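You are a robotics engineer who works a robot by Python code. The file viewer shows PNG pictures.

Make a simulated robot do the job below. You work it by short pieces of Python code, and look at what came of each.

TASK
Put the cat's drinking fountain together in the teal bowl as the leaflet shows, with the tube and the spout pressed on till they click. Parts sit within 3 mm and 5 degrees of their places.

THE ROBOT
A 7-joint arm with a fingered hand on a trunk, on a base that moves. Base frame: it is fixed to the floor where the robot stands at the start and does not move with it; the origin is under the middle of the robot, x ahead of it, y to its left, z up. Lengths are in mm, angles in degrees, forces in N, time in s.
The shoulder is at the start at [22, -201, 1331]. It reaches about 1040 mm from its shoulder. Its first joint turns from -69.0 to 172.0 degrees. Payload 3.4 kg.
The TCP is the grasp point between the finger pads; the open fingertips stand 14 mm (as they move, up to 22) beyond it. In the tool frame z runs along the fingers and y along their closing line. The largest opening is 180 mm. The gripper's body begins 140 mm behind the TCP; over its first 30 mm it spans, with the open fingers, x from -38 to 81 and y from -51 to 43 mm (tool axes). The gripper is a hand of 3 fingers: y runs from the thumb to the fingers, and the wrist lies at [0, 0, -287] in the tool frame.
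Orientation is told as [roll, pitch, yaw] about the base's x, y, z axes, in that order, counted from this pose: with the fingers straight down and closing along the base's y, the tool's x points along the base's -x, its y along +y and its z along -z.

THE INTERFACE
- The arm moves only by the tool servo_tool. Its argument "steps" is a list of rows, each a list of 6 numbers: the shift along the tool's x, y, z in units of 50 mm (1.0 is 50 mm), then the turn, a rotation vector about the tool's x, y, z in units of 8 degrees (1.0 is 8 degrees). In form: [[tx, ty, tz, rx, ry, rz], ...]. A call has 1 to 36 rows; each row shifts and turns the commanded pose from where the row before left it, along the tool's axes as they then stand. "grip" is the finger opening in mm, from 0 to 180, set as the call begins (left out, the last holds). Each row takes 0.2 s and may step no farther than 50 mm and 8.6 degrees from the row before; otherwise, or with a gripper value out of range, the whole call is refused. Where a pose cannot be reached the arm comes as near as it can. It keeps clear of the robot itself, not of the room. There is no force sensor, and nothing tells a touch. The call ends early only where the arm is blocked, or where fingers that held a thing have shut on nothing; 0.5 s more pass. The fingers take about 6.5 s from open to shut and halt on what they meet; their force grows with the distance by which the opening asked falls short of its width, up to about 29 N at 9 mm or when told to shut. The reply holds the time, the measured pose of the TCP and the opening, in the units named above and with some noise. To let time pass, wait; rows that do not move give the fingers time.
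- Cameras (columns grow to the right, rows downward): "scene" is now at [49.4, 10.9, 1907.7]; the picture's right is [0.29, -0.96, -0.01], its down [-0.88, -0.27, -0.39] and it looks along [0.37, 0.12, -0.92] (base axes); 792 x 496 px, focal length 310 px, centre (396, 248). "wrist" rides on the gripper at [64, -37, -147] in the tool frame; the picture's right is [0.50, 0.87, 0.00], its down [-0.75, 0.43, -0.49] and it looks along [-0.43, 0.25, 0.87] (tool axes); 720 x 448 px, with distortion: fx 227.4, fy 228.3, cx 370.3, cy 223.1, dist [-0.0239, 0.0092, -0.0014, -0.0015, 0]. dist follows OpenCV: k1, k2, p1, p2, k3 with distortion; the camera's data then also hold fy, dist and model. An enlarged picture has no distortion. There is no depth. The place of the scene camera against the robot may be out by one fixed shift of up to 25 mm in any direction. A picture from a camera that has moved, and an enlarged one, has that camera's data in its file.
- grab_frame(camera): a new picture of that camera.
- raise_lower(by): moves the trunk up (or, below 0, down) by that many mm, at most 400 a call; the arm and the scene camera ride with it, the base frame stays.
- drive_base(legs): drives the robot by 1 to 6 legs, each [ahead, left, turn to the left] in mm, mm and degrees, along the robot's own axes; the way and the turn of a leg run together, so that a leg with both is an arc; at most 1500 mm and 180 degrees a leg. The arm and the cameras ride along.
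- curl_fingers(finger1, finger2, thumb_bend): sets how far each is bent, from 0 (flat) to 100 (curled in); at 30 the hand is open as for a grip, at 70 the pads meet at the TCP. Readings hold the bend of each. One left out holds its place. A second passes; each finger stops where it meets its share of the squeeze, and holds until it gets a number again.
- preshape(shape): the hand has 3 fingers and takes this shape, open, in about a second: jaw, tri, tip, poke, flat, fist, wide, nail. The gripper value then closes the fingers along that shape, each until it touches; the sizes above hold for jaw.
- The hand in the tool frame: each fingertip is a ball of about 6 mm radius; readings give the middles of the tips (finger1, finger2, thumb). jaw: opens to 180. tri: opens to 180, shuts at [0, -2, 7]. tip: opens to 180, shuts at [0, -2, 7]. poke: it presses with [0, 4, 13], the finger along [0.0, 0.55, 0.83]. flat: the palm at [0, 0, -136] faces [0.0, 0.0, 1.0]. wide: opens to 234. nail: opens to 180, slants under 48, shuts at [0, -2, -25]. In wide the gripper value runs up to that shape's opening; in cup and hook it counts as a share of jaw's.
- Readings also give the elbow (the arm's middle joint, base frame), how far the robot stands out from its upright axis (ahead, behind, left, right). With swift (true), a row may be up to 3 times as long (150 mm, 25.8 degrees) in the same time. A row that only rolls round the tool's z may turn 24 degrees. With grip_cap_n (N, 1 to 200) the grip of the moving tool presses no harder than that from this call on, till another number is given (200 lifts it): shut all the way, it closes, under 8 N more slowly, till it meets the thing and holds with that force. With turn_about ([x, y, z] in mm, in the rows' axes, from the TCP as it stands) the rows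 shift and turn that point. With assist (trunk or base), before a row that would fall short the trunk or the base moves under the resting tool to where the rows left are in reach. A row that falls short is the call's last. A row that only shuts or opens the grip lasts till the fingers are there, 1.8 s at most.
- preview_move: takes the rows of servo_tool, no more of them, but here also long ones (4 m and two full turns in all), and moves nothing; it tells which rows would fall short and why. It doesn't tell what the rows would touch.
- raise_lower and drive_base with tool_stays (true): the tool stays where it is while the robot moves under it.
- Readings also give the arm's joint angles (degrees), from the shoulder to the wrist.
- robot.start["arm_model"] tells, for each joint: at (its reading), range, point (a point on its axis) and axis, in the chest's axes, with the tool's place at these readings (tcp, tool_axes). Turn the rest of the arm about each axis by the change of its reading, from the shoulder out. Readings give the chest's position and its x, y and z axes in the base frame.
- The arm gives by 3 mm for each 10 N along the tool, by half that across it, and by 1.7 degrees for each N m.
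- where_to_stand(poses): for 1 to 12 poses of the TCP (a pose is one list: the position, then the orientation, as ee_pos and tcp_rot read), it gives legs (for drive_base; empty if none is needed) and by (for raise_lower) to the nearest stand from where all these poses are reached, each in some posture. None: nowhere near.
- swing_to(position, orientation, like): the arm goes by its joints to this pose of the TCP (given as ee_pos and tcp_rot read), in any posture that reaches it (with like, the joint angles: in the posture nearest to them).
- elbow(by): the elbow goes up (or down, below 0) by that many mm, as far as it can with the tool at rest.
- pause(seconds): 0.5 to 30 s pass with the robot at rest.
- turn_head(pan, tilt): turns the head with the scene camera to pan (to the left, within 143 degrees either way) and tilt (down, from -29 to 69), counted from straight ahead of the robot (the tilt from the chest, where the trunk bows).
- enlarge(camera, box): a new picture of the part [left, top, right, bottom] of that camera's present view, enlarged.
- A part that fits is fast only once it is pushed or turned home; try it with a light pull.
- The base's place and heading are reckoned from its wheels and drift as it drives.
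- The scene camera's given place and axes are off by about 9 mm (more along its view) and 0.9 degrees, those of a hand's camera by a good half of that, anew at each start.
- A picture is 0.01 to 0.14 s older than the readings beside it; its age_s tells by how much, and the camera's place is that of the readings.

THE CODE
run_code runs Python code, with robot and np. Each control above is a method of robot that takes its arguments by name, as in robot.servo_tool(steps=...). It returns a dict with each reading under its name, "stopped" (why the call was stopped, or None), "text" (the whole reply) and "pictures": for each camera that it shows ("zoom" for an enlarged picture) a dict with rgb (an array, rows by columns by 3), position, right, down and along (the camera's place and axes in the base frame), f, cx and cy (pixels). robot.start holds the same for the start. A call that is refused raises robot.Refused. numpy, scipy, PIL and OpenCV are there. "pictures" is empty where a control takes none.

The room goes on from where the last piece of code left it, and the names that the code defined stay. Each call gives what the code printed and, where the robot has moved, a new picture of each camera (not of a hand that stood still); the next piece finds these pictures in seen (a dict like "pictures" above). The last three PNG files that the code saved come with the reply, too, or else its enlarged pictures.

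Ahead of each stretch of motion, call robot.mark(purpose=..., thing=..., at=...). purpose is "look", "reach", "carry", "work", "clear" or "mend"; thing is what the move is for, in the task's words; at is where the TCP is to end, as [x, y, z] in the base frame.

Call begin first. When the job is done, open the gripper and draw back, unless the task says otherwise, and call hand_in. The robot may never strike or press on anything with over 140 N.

Request:
begin()

```text
The code runs in /workdir/runs/start0.
clock: 0.0
ee_pos: [440.3, -348.5, 1013.8]
tcp_rot: [0.0, 0.1, 0.0]
opening: 179.9
shape: jaw
bend: [30.0, 30.0, 30.0]
fingertips: [[83.1, 47.1, 7.2], [-83.1, 48.2, 7.1], [1.0, -96.1, 7.2]]
joint angles: [58.3, 73.6, -58.7, 128.8, 83.3, -95.8, -37.6]
elbow: [144.4, -562.0, 1271.5]
trunk travel left (down, up): [-437.0, 106.0]
robot x, y, heading: [3.4, 3.1, -0.1]
stands out: [533.0, 256.0, 238.0, 648.0]
chest position: [5.1, -7.9, 1331.1]
chest axes: [[1.0, 0.0, -0.0085], [0.0, 1.0, 0.0054], [0.0085, -0.0054, 0.9999]]
head pan, tilt: [17.0, 67.0]
at 0 s; pictures: scene, wrist
```

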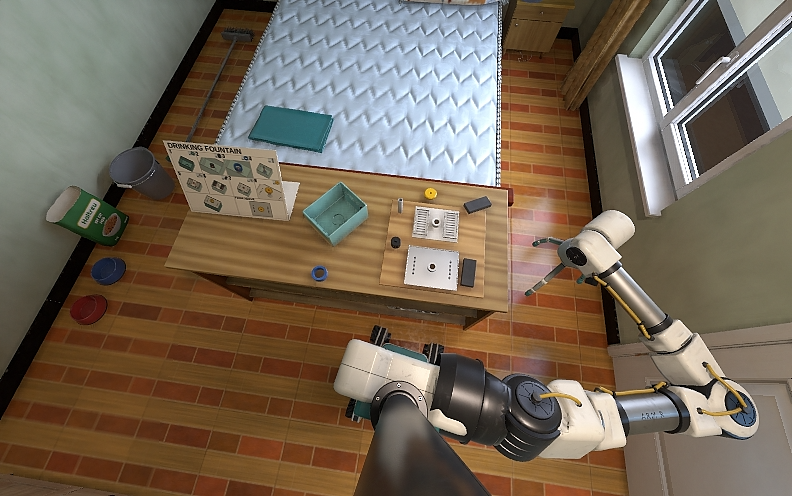

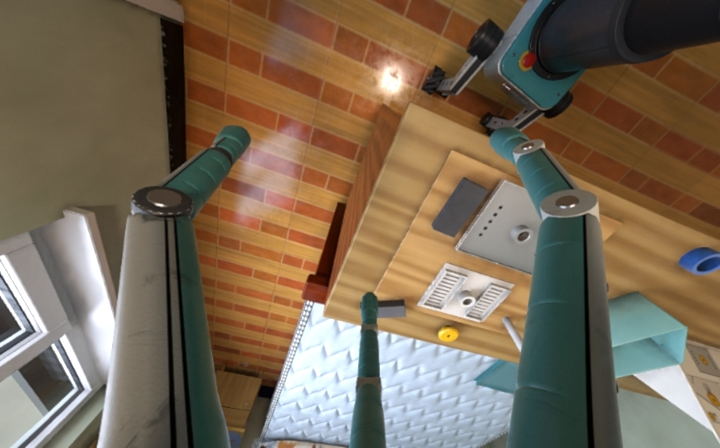

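```python
from PIL import Image
import json
print({k:v for k,v in robot.start.items() if k not in('pictures','text')})
def save(p,name,scale=1):
    im=Image.fromarray(p['rgb']); 
    if scale!=1: im=im.resize((int(im.width*scale),int(im.height*scale)),Image.LANCZOS)
    im.save(name)
def zoom(cam,box,name=None):
    r=robot.enlarge(camera=cam,box=box)
    p=r['pictures']['zoom']
    if name: save(p,name)
    return p
z1=zoom('scene',[160,130,305,225],'leaf.png')
z2=zoom('scene',[370,175,510,305],'parts.png')
z3=zoom('scene',[285,170,385,295],'bowl.png')
for z in (z1,z2,z3): print({k:(v if k!='rgb' else v.shape) for k,v in z.items()})
```

```text
{'stopped': None, 'clock': 0.0, 'ee_pos': [440.3, -348.5, 1013.8], 'tcp_rot': [0.0, 0.1, 0.0], 'opening': 179.9, 'shape': 'jaw', 'bend': [30.0, 30.0, 30.0], 'fingertips': [[83.1, 47.1, 7.2], [-83.1, 48.2, 7.1], [1.0, -96.1, 7.2]], 'joint angles': [58.3, 73.6, -58.7, 128.8, 83.3, -95.8, -37.6], 'elbow': [144.4, -562.0, 1271.5], 'trunk travel left (down, up)': [-437.0, 106.0], 'robot x, y, heading': [3.4, 3.1, -0.1], 'stands out': [533.0, 256.0, 238.0, 648.0], 'chest position': [5.1, -7.9, 1331.1], 'chest axes': [[1.0, 0.0, -0.0085], [0.0, 1.0, 0.0054], [0.0085, -0.0054, 0.9999]], 'head pan, tilt': [17.0, 67.0], 'arm_model': {'at': [58.34, 73.61, -58.72, 128.82, 83.26, -95.8, -37.56], 'range': [[-66.0, 170.0], [-23.0, 147.0], [-147.0, 147.0], [2.0, 144.0], [-164.0, 164.0], [-115.0, 115.0], [-172.0, 172.0]], 'point': [[17.4, -118.8, 1.2], [17.4, -193.7, 1.6], [45.1, -304.6, -14.8], [141.0, -555.4, -52.8], [235.4, -484.8, -44.9], [434.2, -334.5, -20.1], [434.7, -335.1, -75.1]], 'axis': [[0.0, -1.0, 0.0054], [-0.5232, -0.0046, -0.8522], [0.2404, -0.9602, -0.1424], [0.0227, -0.1411, 0.9897], [0.6054, 0.7898, 0.0987], [0.7928, -0.6094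, 0.0136], [0.0093, -0.0101, -0.9999]], 'slides': [False, False, False, False, False, False, False], 'tcp': [436.9, -337.4, -307.3], 'tool_axes': [[-1.0, -0.0002, -0.0093], [-0.0001, 0.9999, -0.0101], [0.0093, -0.0101, -0.9999]]}}
{'position': array([  49.4,   10.9, 1907.7]), 'right': array([ 0.2924, -0.9563, -0.0058]), 'down': array([-0.8809, -0.2669, -0.3909]), 'along': array([ 0.3723,  0.1194, -0.9204]), 'f': 1619.8, 'cx': 1249.6, 'cy': 616.1, 'age_s': 0.048, 'rgb': (496, 792, 3)}
{'position': array([  49.4,   10.9, 1907.7]), 'right': array([ 0.2924, -0.9563, -0.0058]), 'down': array([-0.8809, -0.2669, -0.3909]), 'along': array([ 0.3723,  0.1194, -0.9204]), 'f': 1183.7, 'cx': 228.1, 'cy': 278.5, 'age_s': 0.048, 'rgb': (496, 792, 3)}
{'position': array([  49.4,   10.9, 1907.7]), 'right': array([ 0.2924, -0.9563, -0.0058]), 'down': array([-0.8809, -0.2669, -0.3909]), 'along': array([ 0.3723,  0.1194, -0.9204]), 'f': 1231.0, 'cx': 638.0, 'cy': 309.5, 'age_s': 0.048, 'rgb': (496, 792, 3)}
at 0 s; pictures: leaf.png, parts.png, bowl.png
```

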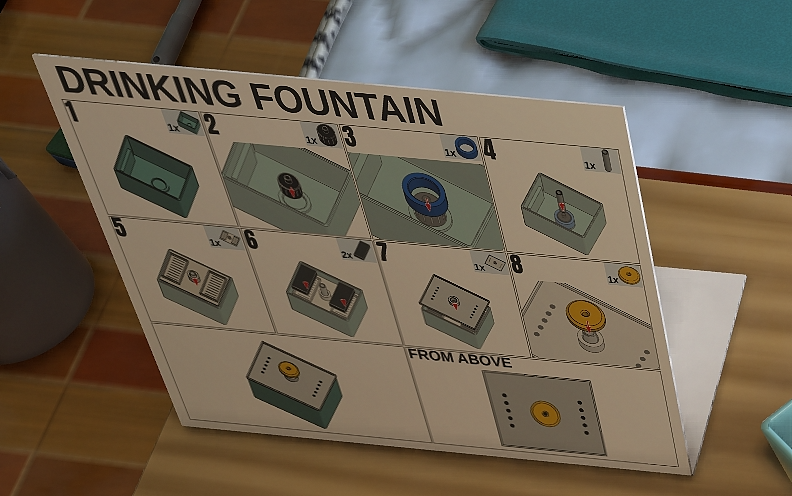

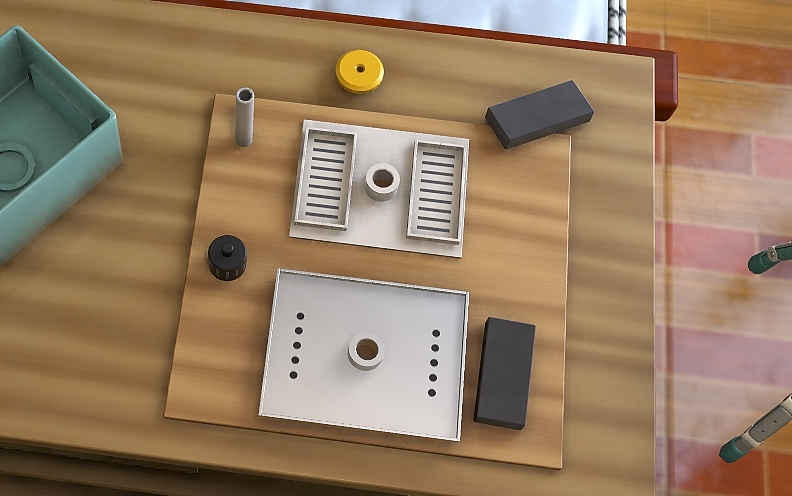

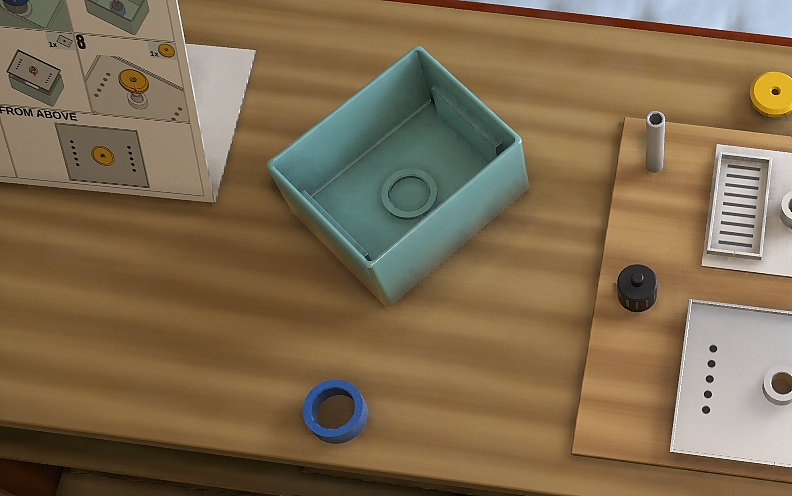

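```python
z=zoom('scene',[165,145,235,190],'l1.png')
z=zoom('scene',[220,148,290,193],'l2.png')
z=zoom('scene',[175,170,245,214],'l3.png')
```

```text
at 0 s; pictures: l1.png, l2.png, l3.png
```

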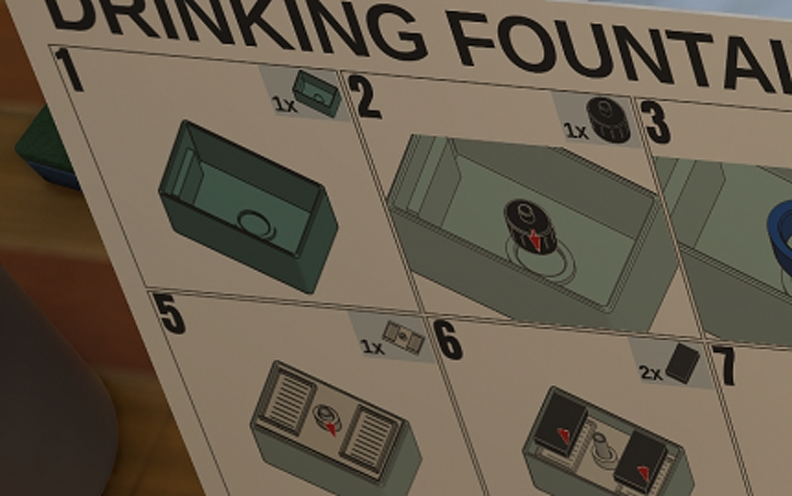

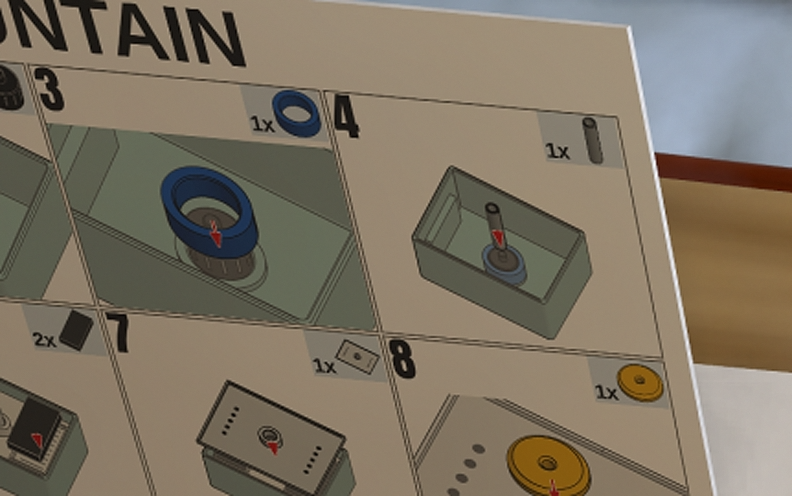

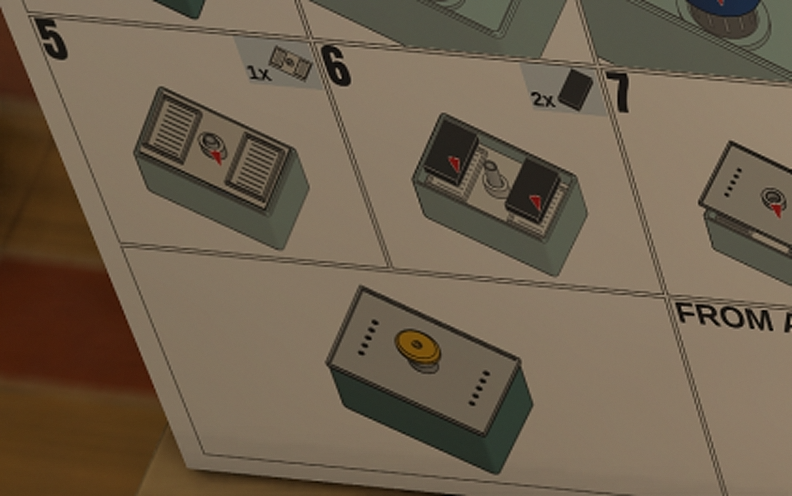

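```python
z=zoom('scene',[225,174,295,222],'l1.png')
zb=zoom('scene',[295,175,380,250],'b.png')
zt=zoom('scene',[385,180,500,252],'t.png')
```

```text
at 0 s; pictures: l1.png, b.png, t.png
```

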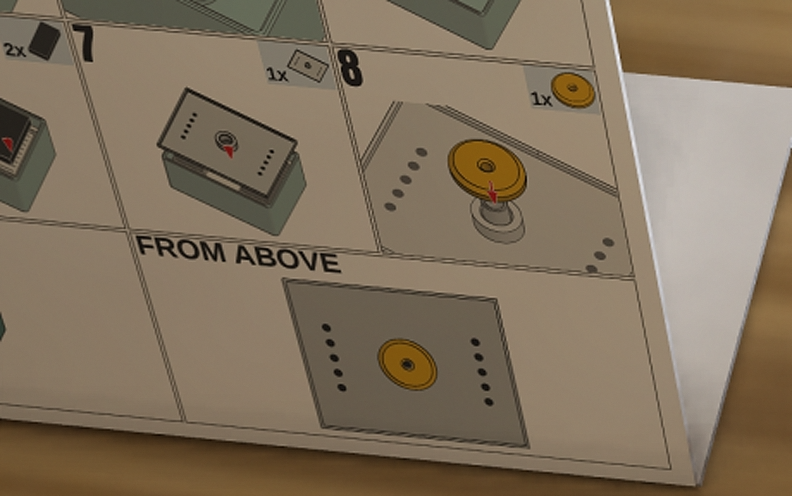

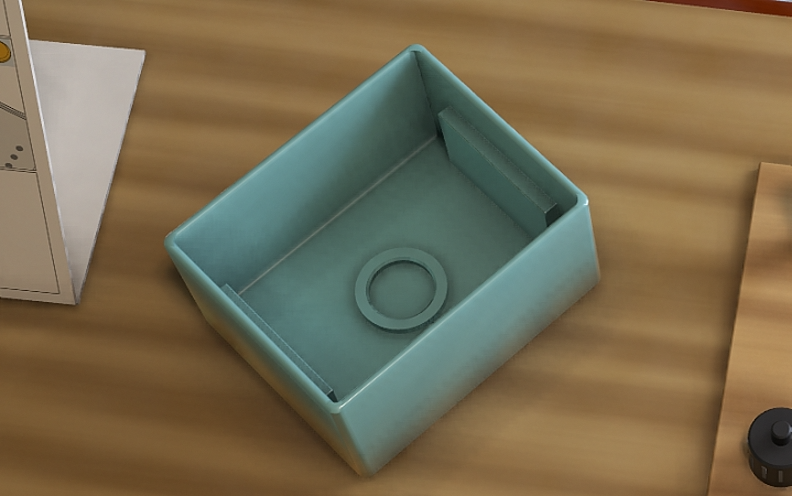

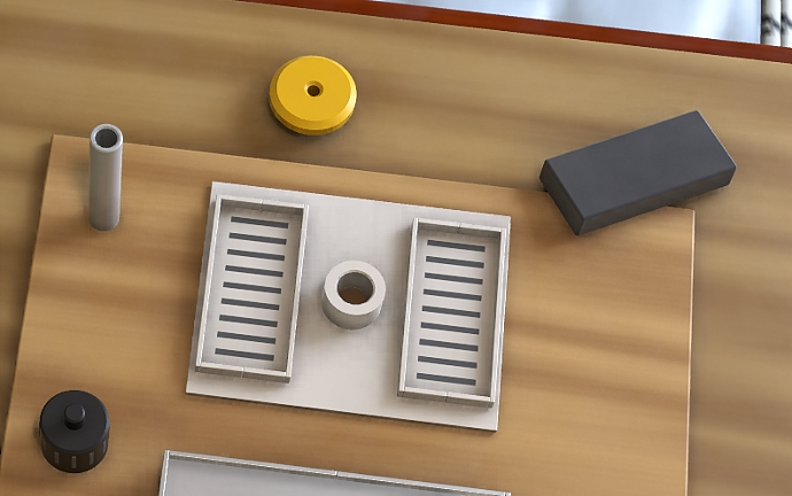

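```python
import cv2, pickle
from scipy.spatial.transform import Rotation as Rot
from scipy.optimize import least_squares
P={}
def zoom(cam,box,name=None):
    r=robot.enlarge(camera=cam,box=[int(b) for b in box])
    p=r['pictures']['zoom']
    if name:
        save(p,name+'.png'); P[name]=p
    return p
def ray(p,u,v):
    if 'dist' in p and p['dist'] is not None:
        K=np.array([[p['f'],0,p['cx']],[0,p.get('fy',p['f']),p['cy']],[0,0,1]])
        x,y=cv2.undistortPoints(np.array([[[u,v]]],float),K,np.array(p['dist'],float))[0,0]
    else:
        x=(u-p['cx'])/p['f']; y=(v-p['cy'])/p.get('fy',p['f'])
    d=x*np.array(p['right'])+y*np.array(p['down'])+np.array(p['along'])
    return np.array(p['position'],float), d/np.linalg.norm(d)
def onz(p,u,v,z):
    o,d=ray(p,u,v); return o+d*(z-o[2])/d[2]
def proj(p,X):
    X=np.atleast_2d(np.array(X,float))-np.array(p['position'])
    R=np.array([p['right'],p['down'],p['along']])
    c=X@R.T
    x=c[:,0]/c[:,2]; y=c[:,1]/c[:,2]
    if 'dist' in p and p['dist'] is not None:
        k1,k2,p1,p2,k3=p['dist']; r2=x*x+y*y; f=1+k1*r2+k2*r2**2+k3*r2**3
        x,y=x*f+2*p1*x*y+p2*(r2+2*x*x), y*f+p1*(r2+2*y*y)+2*p2*x*y
    return np.stack([x*p['f']+p['cx'],y*p.get('fy',p['f'])+p['cy']],1)
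def tri(*obs):
    A=np.zeros((3,3));b=np.zeros(3);rs=[]
    for p,u,v in obs:
        o,d=ray(p,u,v);M=np.eye(3)-np.outer(d,d);A+=M;b+=M@o;rs.append((o,M))
    X=np.linalg.solve(A,b)
    return X,[round(float(np.linalg.norm(M@(X-o))),1) for o,M in rs]
np.set_printoptions(precision=2,suppress=True)
P['s_bowl']=zb;P['s_tray']=zt;P['s_parts']=z2
w=robot.grab_frame(camera='wrist')['pictures']['wrist']; P['w0']=w
print({k:(v if k!='rgb' else v.shape) for k,v in w.items()})
a=zoom('wrist',[360,250,540,360],'w0a')
b=zoom('wrist',[400,140,600,280],'w0b')
c=zoom('wrist',[590,230,720,390],'w0c')
print({k:(v if k!='rgb' else v.shape) for k,v in a.items()})
```

```text
{'position': array([ 378. , -384.5, 1159.9]), 'right': array([-0.5 ,  0.87,  0.  ]), 'down': array([0.75, 0.44, 0.49]), 'along': array([ 0.43,  0.25, -0.87]), 'f': 227.4, 'cx': 370.3, 'cy': 223.1, 'fy': 228.3, 'dist': array([-0.02,  0.01, -0.  , -0.  ,  0.  ]), 'model': 'radial', 'age_s': 0.043, 'rgb': (448, 720, 3)}
{'position': array([ 378. , -384.5, 1159.9]), 'right': array([-0.5 ,  0.87,  0.  ]), 'down': array([0.75, 0.44, 0.49]), 'along': array([ 0.43,  0.25, -0.87]), 'f': 892.4, 'cx': 40.2, 'cy': -100.9, 'age_s': 0.043, 'rgb': (450, 720, 3)}
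at 0 s; pictures: w0a.png, w0b.png, w0c.png
```

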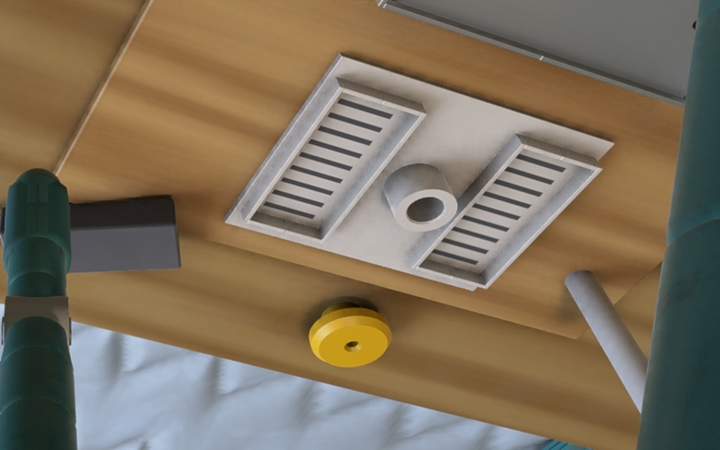

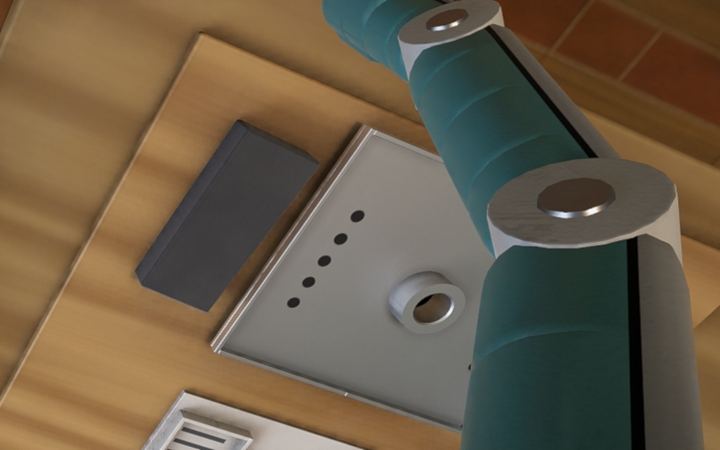

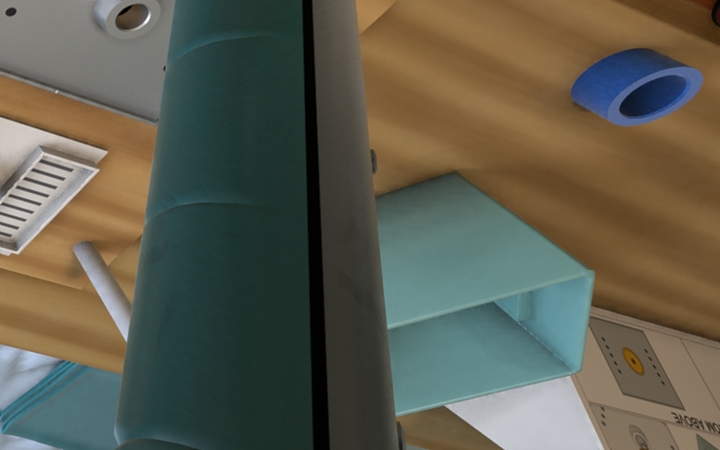

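```python
S=P['s_tray'];W=P['w0a']
print('tray corners')
for s,w in [((497,430),(341,54)),((187,393),(614,143)),((511,216),(225,222))]:
    print(tri((S,*s),(W,*w)))
print('tray hub',tri((S,355,286),(W,425,209)))
print('spout',tri((S,314,90),(W,352,346)))
print('tube base',tri((S,104,219),(W,581,281)))
S=P['s_parts'];W=P['w0b']
print('lid hub',tri((S,367,349),(W,433,308)))
print('lid holes',tri((S,432,393),(W,358,216)),tri((S,436,333),(W,293,303)))
print('lid corners',tri((S,461,440),(W,364,126)),tri((S,469,292),(W,215,350)))
print('board corner',tri((S,562,468),(W,201,33)))
print('filter',tri((S,525,425),(W,246,131)),tri((S,475,418),(W,319,163)),tri((S,487,317),(W,208,311)),tri((S,536,324),(W,141,285)))
S=P['s_bowl'];W=P['w0c']
print('bowl top near',tri((S,337,407),(W,591,272)),'bottom',tri((S,368,478),(W,457,171)),'top left',tri((S,168,241),(W,580,372)))
print('ring',tri((z3,334,405),(W,654,96)))
a=zoom('scene',[380,225,490,295],'s_lid')
b=zoom('scene',[378,190,418,255],'s_pump')
c=zoom('scene',[300,260,340,286],'s_ring')
```

```text
tray corners
(array([590.64, -69.06, 762.96]), [15.1, 15.1])
(array([556.89, 108.8 , 772.89]), [14.8, 14.8])
(array([738.83, -43.5 , 758.01]), [12.6, 12.6])
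tray hub (array([647.17,  33.99, 785.56]), [14.3, 14.3])
spout (array([781.45,  93.28, 774.81]), [12.0, 12.0])
tube base (array([657.53, 190.59, 769.03]), [13.5, 13.5])
lid hub (array([449.17,  -2.52, 796.25]), [16.3, 16.3])
lid holes (array([428.48, -76.67, 782.57]), [16.4, 16.4]) (array([493.48, -64.34, 777.61]), [15.7, 15.7])
lid corners (array([ 388.17, -116.08,  787.07]), [17.6, 17.6]) (array([546.34, -84.92, 778.88]), [15.7, 15.7])
board corner (array([ 393.87, -218.63,  775.18]), [17.7, 17.7])
filter (array([ 421.31, -171.2 ,  788.45]), [16.5, 16.5]) (array([ 414.91, -122.96,  786.83]), [16.1, 16.1]) (array([ 524.66, -109.  ,  779.33]), [15.6, 15.6]) (array([ 531.01, -157.98,  779.5 ]), [16.1, 16.1])
bowl top near (array([424.85, 394.25, 868.12]), [15.8, 15.8]) bottom (array([422.87, 394.38, 771.2 ]), [16.0, 16.0]) top left (array([496.15, 528.33, 868.55]), [14.5, 14.5])
ring (array([303.22, 396.49, 796.16]), [17.7, 17.7])
at 0 s; pictures: s_lid.png, s_pump.png, s_ring.png
```

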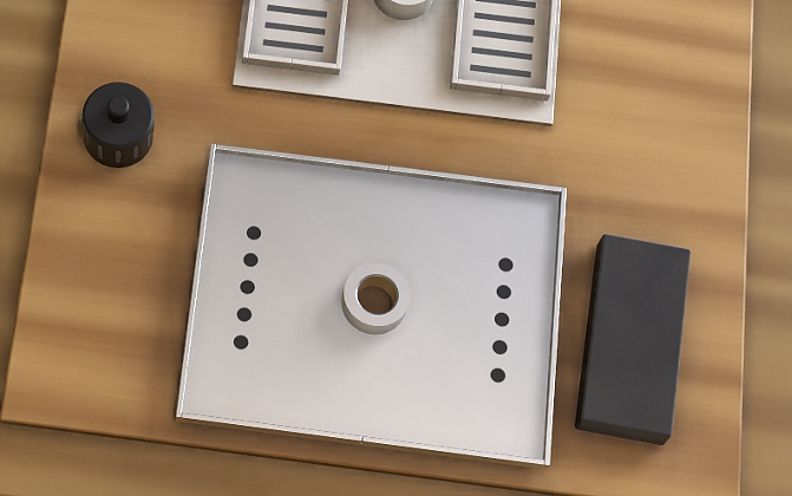

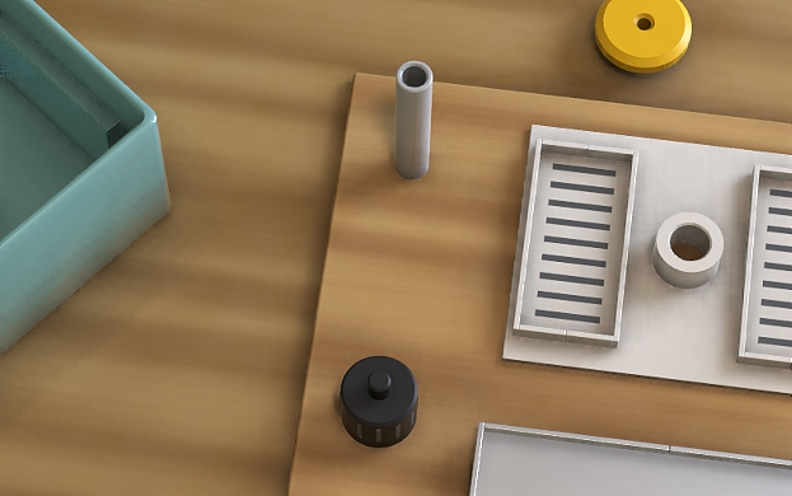

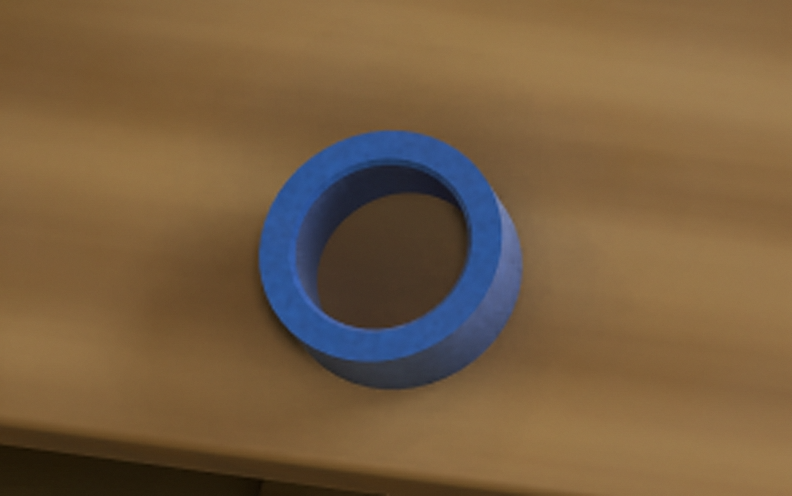

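```python
s=robot.grab_frame(camera='scene')['pictures']['scene'];P['s0']=s
for uv in [(166,265),(506,311),(508,189)]: print(onz(s,*uv,770))
for uv in [(466,330),(250,300),(380,328),(435,345),(350,418)]: print('floor',onz(s,*uv,0))
poses=[[505,140,790,0,0,0],[540,420,790,0,0,0],[303,396,785,0,0,0],[657,190,850,0,0,0],[647,34,785,0,0,0],[770,-120,780,0,0,0],[470,-140,780,0,0,0],[781,93,780,0,0,0],[540,420,950,0,0,0]]
r=robot.where_to_stand(poses=poses);print(r['text'])
r=robot.where_to_stand(poses=poses[:5]);print(r['text'])
a=zoom('scene',[320,290,520,430],'s_base')
b=zoom('scene',[510,200,650,305],'s_hand')
c=zoom('wrist',[380,0,640,160],'w_base')
```

```text
[179.52 998.5  770.  ]
[ 386.77 -300.16  770.  ]
[ 915.17 -224.    770.  ]
floor [ 431.71 -299.82    0.  ]
floor [ 218.22 1029.08    0.  ]
floor [292.39 197.56   0.  ]
floor [ 293.68 -143.22    0.  ]
floor [-209.43  204.3     0.  ]
legs: [[0.0, 75.0, 0.0], [0.0, 0.0, 30.0]]
by: -300.0
legs: [[0.0, 225.0, 0.0]]
by: -300.0
at 0 s; pictures: scene, wrist, s_base.png, s_hand.png, w_base.png
```

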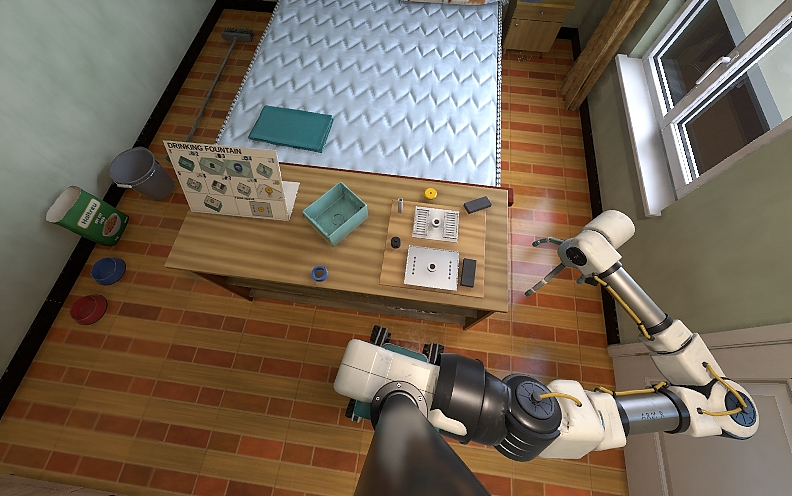

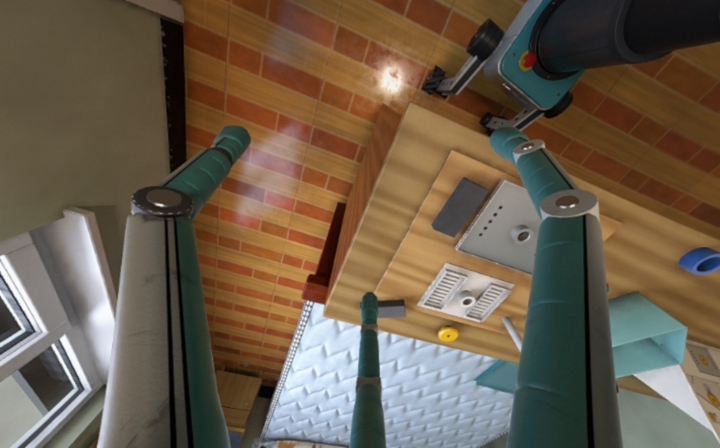

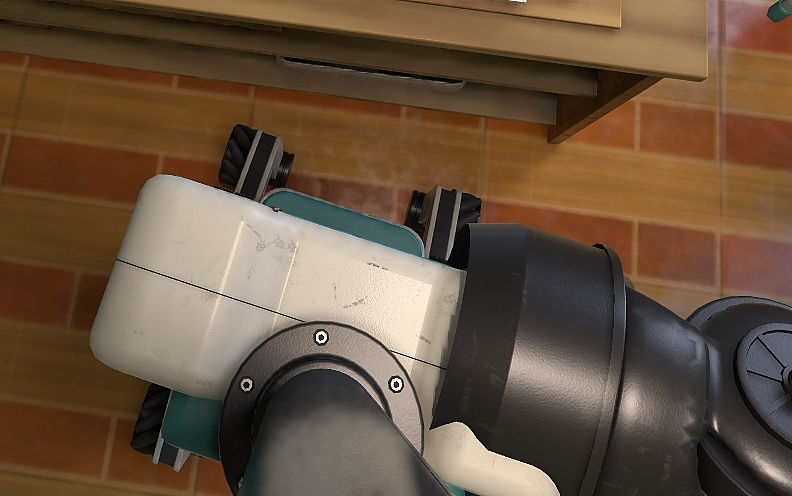

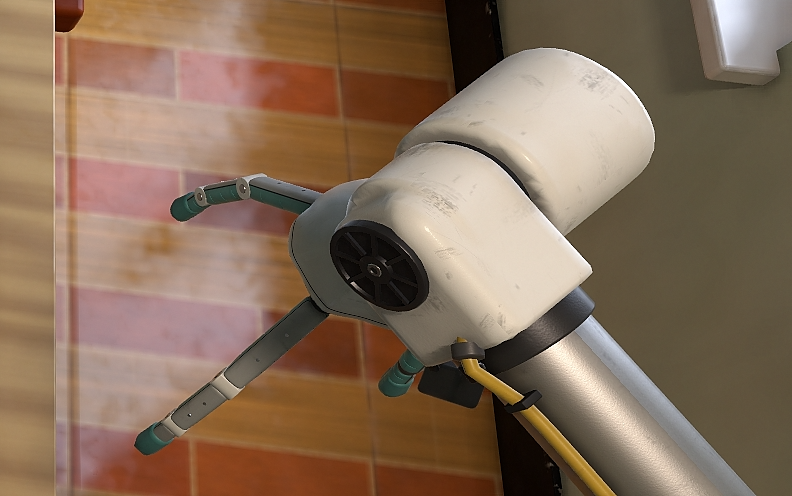

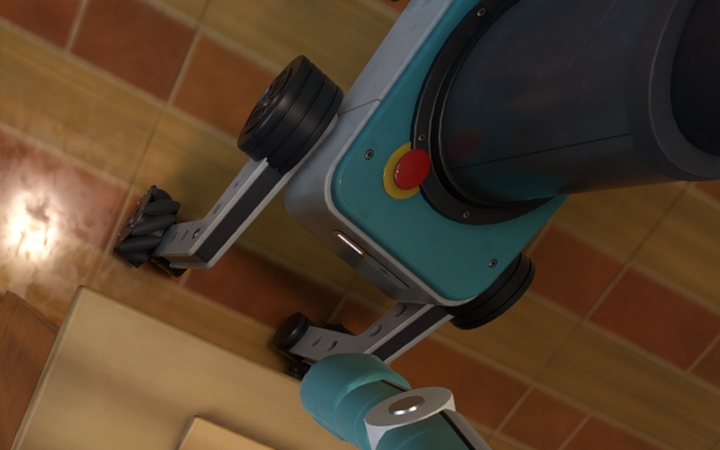

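```python
AM=robot.start['arm_model']
R0=np.diag([-1.,1,-1])
def rpy2R(rpy): return Rot.from_euler('xyz',rpy,degrees=True).as_matrix()@R0
def R2rpy(R): return Rot.from_matrix(R@R0.T).as_euler('xyz',degrees=True)
def fk(q):
    R=np.eye(3);t=np.zeros(3);pts=[]
    for i in range(7):
        a=np.array(AM['axis'][i]);p=np.array(AM['point'][i])
        pts.append(R@p+t)
        Ri=Rot.from_rotvec(a/np.linalg.norm(a)*np.radians(q[i]-AM['at'][i])).as_matrix()
        t=R@(p-Ri@p)+t;R=R@Ri
    return R@np.array(AM['tcp'])+t,R@np.array(AM['tool_axes']).T,pts
lo=np.array(AM['range'])[:,0];hi=np.array(AM['range'])[:,1]
def ik(pos,yaw,stand,q0,elb=-60):
    x,y,h,z=stand;Rc=Rot.from_euler('z',h,degrees=True).as_matrix()
    pc=Rc.T@(np.array(pos)-[x,y,z]);Rt=Rc.T@rpy2R([0,0,yaw])
    def f(q):
        p,R,pts=fk(q)
        return np.r_[p-pc,300*Rot.from_matrix(R@Rt.T).as_rotvec(),0.02*(pts[3][2]-elb)]
    s=least_squares(f,np.clip(q0,lo+1,hi-1),bounds=(lo,hi))
    return s.x,np.linalg.norm(s.fun[:6])
S=P['s_tray']
print('far filter',[onz(S,*uv,778) for uv in [(546,160),(698,111),(737,168),(583,220)]])
print('pump',onz(P['s_pump'],379,393,800),'bowl',[onz(P['s_bowl'],*uv,865) for uv in [(165,241),(415,43),(588,199),(337,412)]])
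n=np.array([0.988,0.156]);t=np.array([-0.156,0.988])
c=45*n+210*t
stand=[c[0],c[1],9,1331-150];print(stand)
for name,pos in [('pump',[505,150,790]),('bowl',[535,405,790]),('bowlhi',[535,405,950]),('ring',[303,396,785]),('tube',[657,190,850]),('tray',[647,34,785]),('ff',[790,-115,775]),('nf',[470,-140,780]),('spout',[781,93,780]),('lid',[449,0,790])]:
    q,e=ik(pos,0,stand,AM['at'],-90);print(name,q.round(),round(e,1))
```

```text
far filter [array([785.51, -57.68, 778.  ]), array([ 846.93, -140.01,  778.  ]), array([ 813.58, -170.19,  778.  ]), array([750.84, -87.83, 778.  ])]
pump [523.64 163.51 800.  ] bowl [array([513.11, 535.32, 865.  ]), array([684.2 , 445.28, 865.  ]), array([611.08, 308.57, 865.  ]), array([439.87, 398.26, 865.  ])]
[np.float64(11.700000000000003), np.float64(214.5), 9, 1181]
pump [ 70.  47. -84. 122.  74. -89.  -7.] 0.0
bowl [ 76.  10. -88.  90.  76. -89.  -1.] 0.0
bowlhi [  75.    5.  -63.   92.   74. -115.   -1.] 0.0
ring [ 77.   9. -99. 125.  73. -88.  36.] 0.0
tube [ 73.  30. -72.  89.  75. -99. -26.] 0.0
tray [ 69.  48. -77.  95.  76. -88. -36.] 0.0
ff [ 76.  24. -67.  22.  70. -84. -85.] 0.1
nf [  7.  77. -19. 125.  73. -88. -43.] 0.0
spout [ 74.  20. -73.  46.  72. -88. -57.] 0.0
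lid [ 48.  70. -64. 135.  71. -89. -19.] 0.0
at 0 s; pictures: none, as the robot has not moved
```

```python
W=P['w_base']
for nm,uv,z in [('leg',(8,291),0),('wheel',(135,267),50),('bracket',(205,268),170),('wheel2',(290,375),60),('top corner',(82,285),765)]:
    X=onz(W,*uv,z);print(nm,X,X[:2]@n)
S=P['s_base']
for nm,uv,z in [('leg',(555,143),0),('wheel',(243,125),50),('wheel2',(440,186),80),('shelf',(556,124),80),('shelf',(0,50),80),('top',(707,80),765)]:
    X=onz(S,*uv,z);print(nm,X,X[:2]@n)
r=robot.start
Rt=rpy2R(r['tcp_rot']);tips=np.array(r['ee_pos'])+np.array(r['fingertips'])@Rt.T
print(proj(P['s_hand'],tips),proj(P['w0'],tips))
a=zoom('wrist',[180,105,300,180],'w0f1');a=zoom('wrist',[450,105,570,180],'w0f2');a=zoom('wrist',[320,270,440,345],'w0f3')
```

```text
leg [ 378.11 -316.55    0.  ] 324.19451394159705
wheel [ 250.25 -164.67   50.  ] 221.55906641722666
bracket [ 216.08 -102.93  170.  ] 197.42519523279765
wheel2 [247.74 155.16  60.  ] 268.97194705577056
top corner [ 354.6  -326.78  765.  ] 299.365282649602
leg [ 427.68 -293.74    0.  ] 376.7268641672752
wheel [295.47 215.54  50.  ] 325.5471364578656
wheel2 [ 292.39 -119.38   80.  ] 270.25556006447187
shelf [ 442.02 -276.18   80.  ] 393.63074835681596
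shelf [289.96 642.11  80.  ] 386.6453156355262
top [ 384.37 -308.63  765.  ] 331.6122760342237
[[163.53 492.48]
 [194.59 253.6 ]
 [410.46 434.32]] [[497.79 137.53]
 [370.3  297.78]
 [240.82 136.36]]
at 0 s; pictures: w0f1.png, w0f2.png, w0f3.png
```

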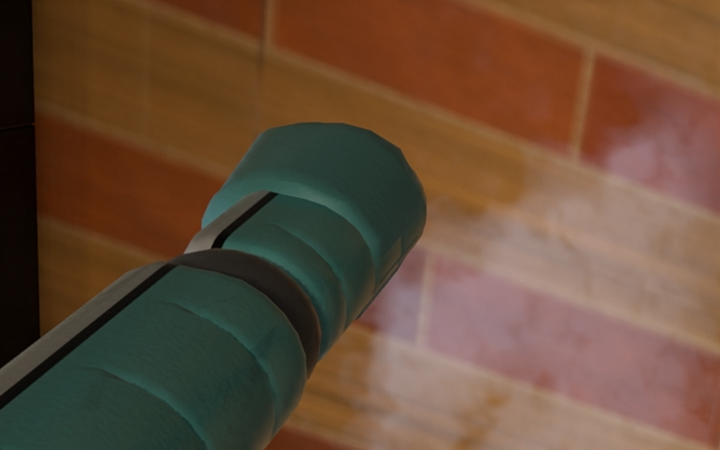

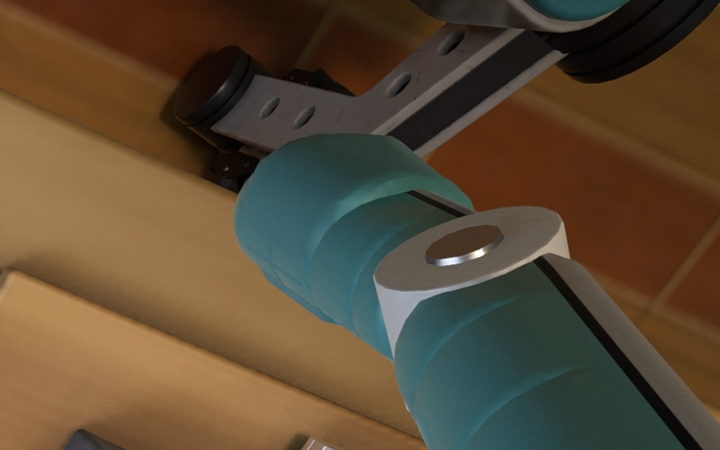

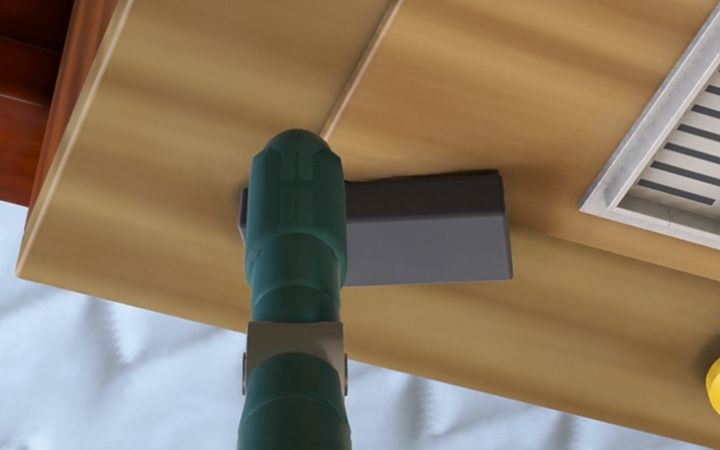

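```python
LOG=[]
def show(r):
    global last
    last=r;LOG.append({k:v for k,v in r.items() if k not in('pictures','text')})
    print({k:r.get(k) for k in ('stopped','clock','ee_pos','tcp_rot','opening','fingertips','joint angles','elbow','robot x, y, heading','chest position')})
robot.mark(purpose='reach',thing='pump',at=[495,150,790])
r=robot.drive_base(legs=[[12,162,9]]);show(r);print(r['text'])
```

```text
{'stopped': None, 'clock': 2.1, 'ee_pos': [488.8, -111.9, 1014.5], 'tcp_rot': [-0.1, 0.1, 9.1], 'opening': 179.9, 'fingertips': [[83.1, 47.1, 7.2], [-83.1, 48.2, 7.1], [1.0, -96.1, 7.2]], 'joint angles': [58.4, 73.5, -58.7, 128.8, 83.3, -95.9, -37.5], 'elbow': [233.0, -372.3, 1272.8], 'robot x, y, heading': [-3.2, 162.2, 9.0], 'chest position': [3.7, 156.0, 1330.7]}
clock: 2.1
ee_pos: [488.8, -111.9, 1014.5]
tcp_rot: [-0.1, 0.1, 9.1]
opening: 179.9
shape: jaw
bend: [30.0, 30.0, 30.0]
fingertips: [[83.1, 47.1, 7.2], [-83.1, 48.2, 7.1], [1.0, -96.1, 7.2]]
joint angles: [58.4, 73.5, -58.7, 128.8, 83.3, -95.9, -37.5]
elbow: [233.0, -372.3, 1272.8]
trunk travel left (down, up): [-437.0, 106.0]
robot x, y, heading: [-3.2, 162.2, 9.0]
stands out: [534.0, 284.0, 261.0, 647.0]
chest position: [3.7, 156.0, 1330.7]
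chest axes: [[0.9876, 0.1566, -0.0086], [-0.1566, 0.9877, 0.0049], [0.0092, -0.0035, 1.0]]
head pan, tilt: [17.0, 67.0]
at 2 s; pictures: scene, wrist
```

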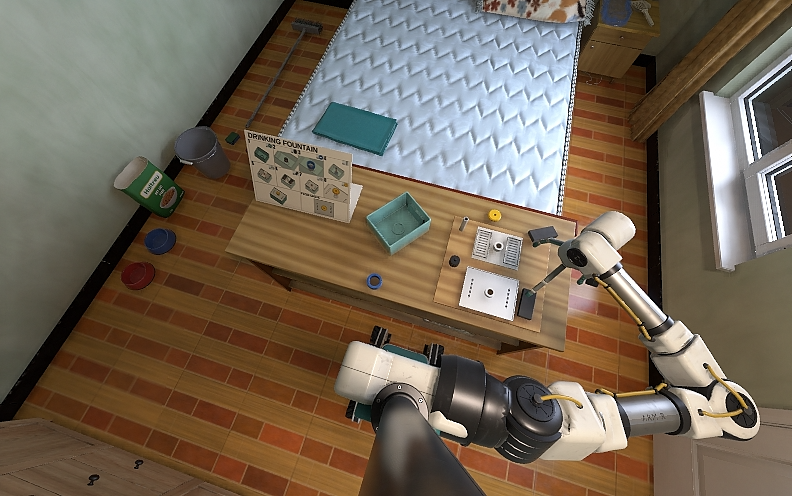

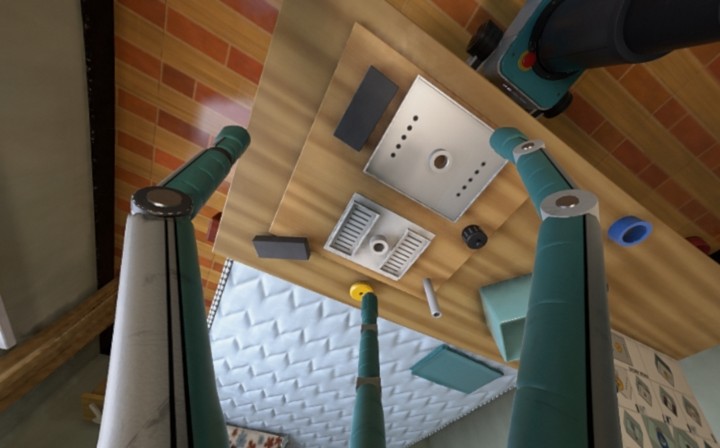

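```python
import time
ST={}
def station(k):
    r=robot.grab_frame(camera='wrist');w=r['pictures']['wrist']
    r2=robot.grab_frame(camera='scene');s=r2['pictures']['scene']
    ST[k]={'wrist':w,'scene':s,'r':{a:b for a,b in r.items() if a not in('pictures',)}}
    P['w%s'%k]=w;P['s%s'%k]=s
    global CUR;CUR=k
    return r
def zat(cam,X,half,name,sv=True):
    p=ST[CUR][cam];u,v=proj(p,X)[0]
    d=(np.array(X)-p['position'])@p['along'];H,Wd=p['rgb'].shape[:2]
    h=max(half*p['f']/d,H/12);w=h*Wd/H
    u=np.clip(u,w,Wd-w);v=np.clip(v,h,H-h)
    r=robot.enlarge(camera=cam,box=[int(round(b)) for b in (u-w,v-h,u+w,v+h)])
    q=r['pictures']['zoom'];nm='%s%s_%s'%(cam[0],CUR,name);P[nm]=q;q['st']=CUR;q['cam']=cam
    if sv: save(q,nm+'.png')
    return q
r=station(1);print(r['text'])
np.set_printoptions(precision=4)
for i in range(3):
    r=robot.grab_frame(camera='wrist');w=r['pictures']['wrist'];print(r.get('ee_pos'),r.get('tcp_rot'),w['position'],w['right'],w['along'])
np.set_printoptions(precision=2)
zat('wrist',[435,-30,775],150,'lid');zat('wrist',[640,50,775],130,'tray');zat('wrist',[500,155,785],50,'pump')
zat('wrist',[775,-125,775],70,'ff',0);zat('wrist',[520,380,820],130,'bowl',0);zat('wrist',[290,396,785],50,'ring',0);zat('wrist',[460,-140,775],80,'nf',0);zat('wrist',[645,190,810],70,'tube',0)
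zat('scene',[560,420,820],150,'bowl',0);zat('scene',[660,50,775],150,'tray',0);zat('scene',[460,0,775],150,'lid',0);zat('scene',[310,396,785],50,'ring',0);zat('scene',[790,-40,775],100,'ff',0)
```

```text
taken
None None [ 432.6 -156.6 1160.9] [-0.6306  0.7761  0.0015] [ 0.379   0.3097 -0.872 ]
None None [ 432.6 -156.6 1160.9] [-0.6306  0.7761  0.0015] [ 0.379   0.3097 -0.872 ]
None None [ 432.6 -156.6 1160.9] [-0.6306  0.7761  0.0015] [ 0.379   0.3097 -0.872 ]
at 2 s; pictures: w1_lid.png, w1_tray.png, w1_pump.png
```

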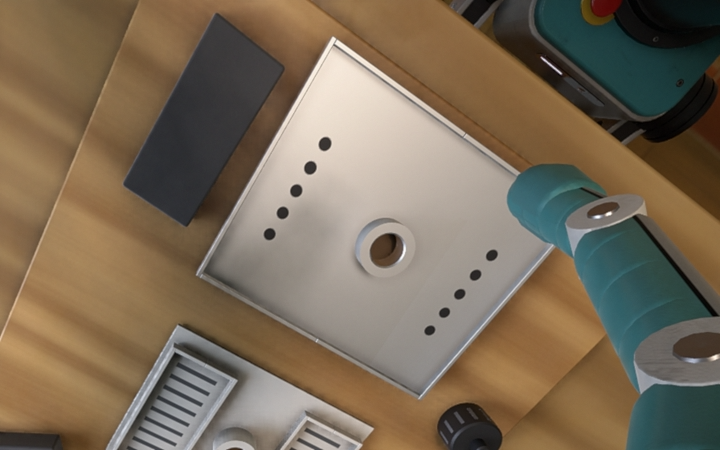

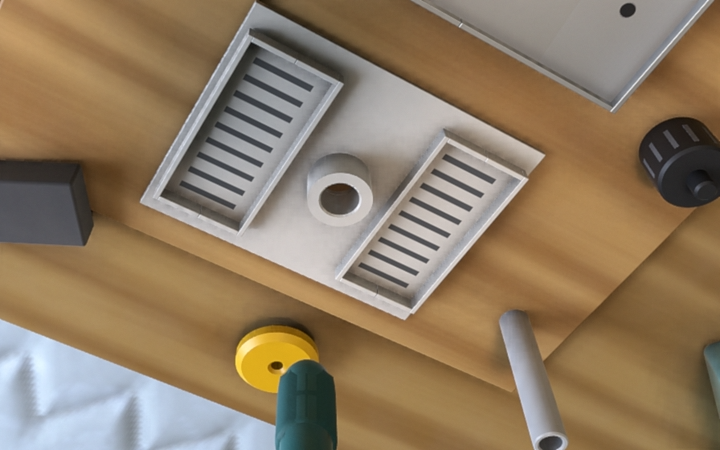

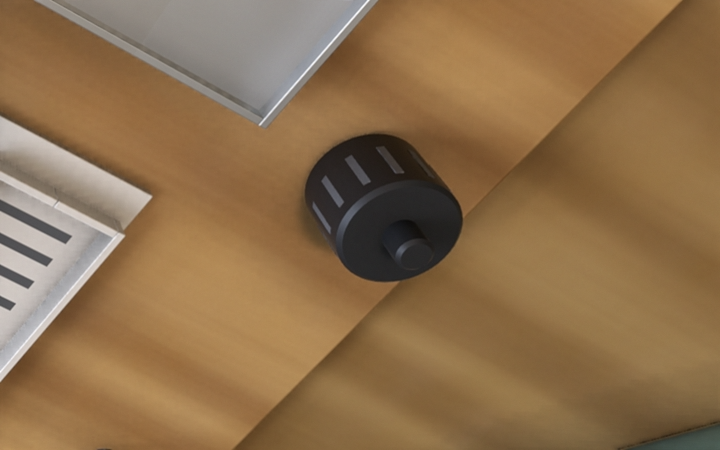

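```python
def mosaic(cam='wrist',z=3,region=None):
    p=ST[CUR][cam];H,Wd=p['rgb'].shape[:2];w,h=Wd/z,H/z
    x0,y0,x1,y1=region or (0,0,Wd,H)
    nx=int(np.ceil((x1-x0-w)/(w*0.85)))+1;ny=int(np.ceil((y1-y0-h)/(h*0.85)))+1
    out=[]
    for y in np.linspace(y0,y1-h,ny):
        for x in np.linspace(x0,x1-w,nx):
            q=robot.enlarge(camera=cam,box=[int(x),int(y),int(x+w),int(y+h)])['pictures']['zoom'];q['st']=CUR;q['cam']=cam;out.append(q)
    ST[CUR][cam+'_m']=out
ST[1]['r']=LOG[-1]
t0=time.time();mosaic();mosaic('scene',4,(230,120,600,360));print(time.time()-t0)
r=robot.raise_lower(by=-160);show(r)
_st=station
def station(k):
    _st(k);ST[k]['r']=LOG[-1]
station(2);mosaic()
zat('wrist',[435,-30,775],150,'lid');zat('wrist',[640,50,775],130,'tray');zat('wrist',[500,155,785],50,'pump')
zat('wrist',[775,-125,775],70,'ff',0);zat('wrist',[520,380,820],130,'bowl',0);zat('wrist',[290,396,785],50,'ring',0);zat('wrist',[460,-140,775],80,'nf',0);zat('wrist',[645,190,810],70,'tube',0);zat('wrist',[770,90,775],40,'spout',0);
```

```text
18.788636207580566
{'stopped': None, 'clock': 4.6, 'ee_pos': [487.8, -113.1, 855.7], 'tcp_rot': [0.0, 0.0, 9.1], 'opening': 179.9, 'fingertips': [[83.1, 47.1, 7.2], [-83.1, 48.2, 7.1], [1.0, -96.1, 7.2]], 'joint angles': [47.2, 74.2, -40.8, 133.6, 82.5, -99.6, -36.6], 'elbow': [235.3, -373.4, 1089.1], 'robot x, y, heading': [-3.2, 162.2, 9.0], 'chest position': [32.1, 160.3, 1169.0]}
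at 5 s; pictures: scene, wrist, w2_lid.png, w2_tray.png, w2_pump.png
```

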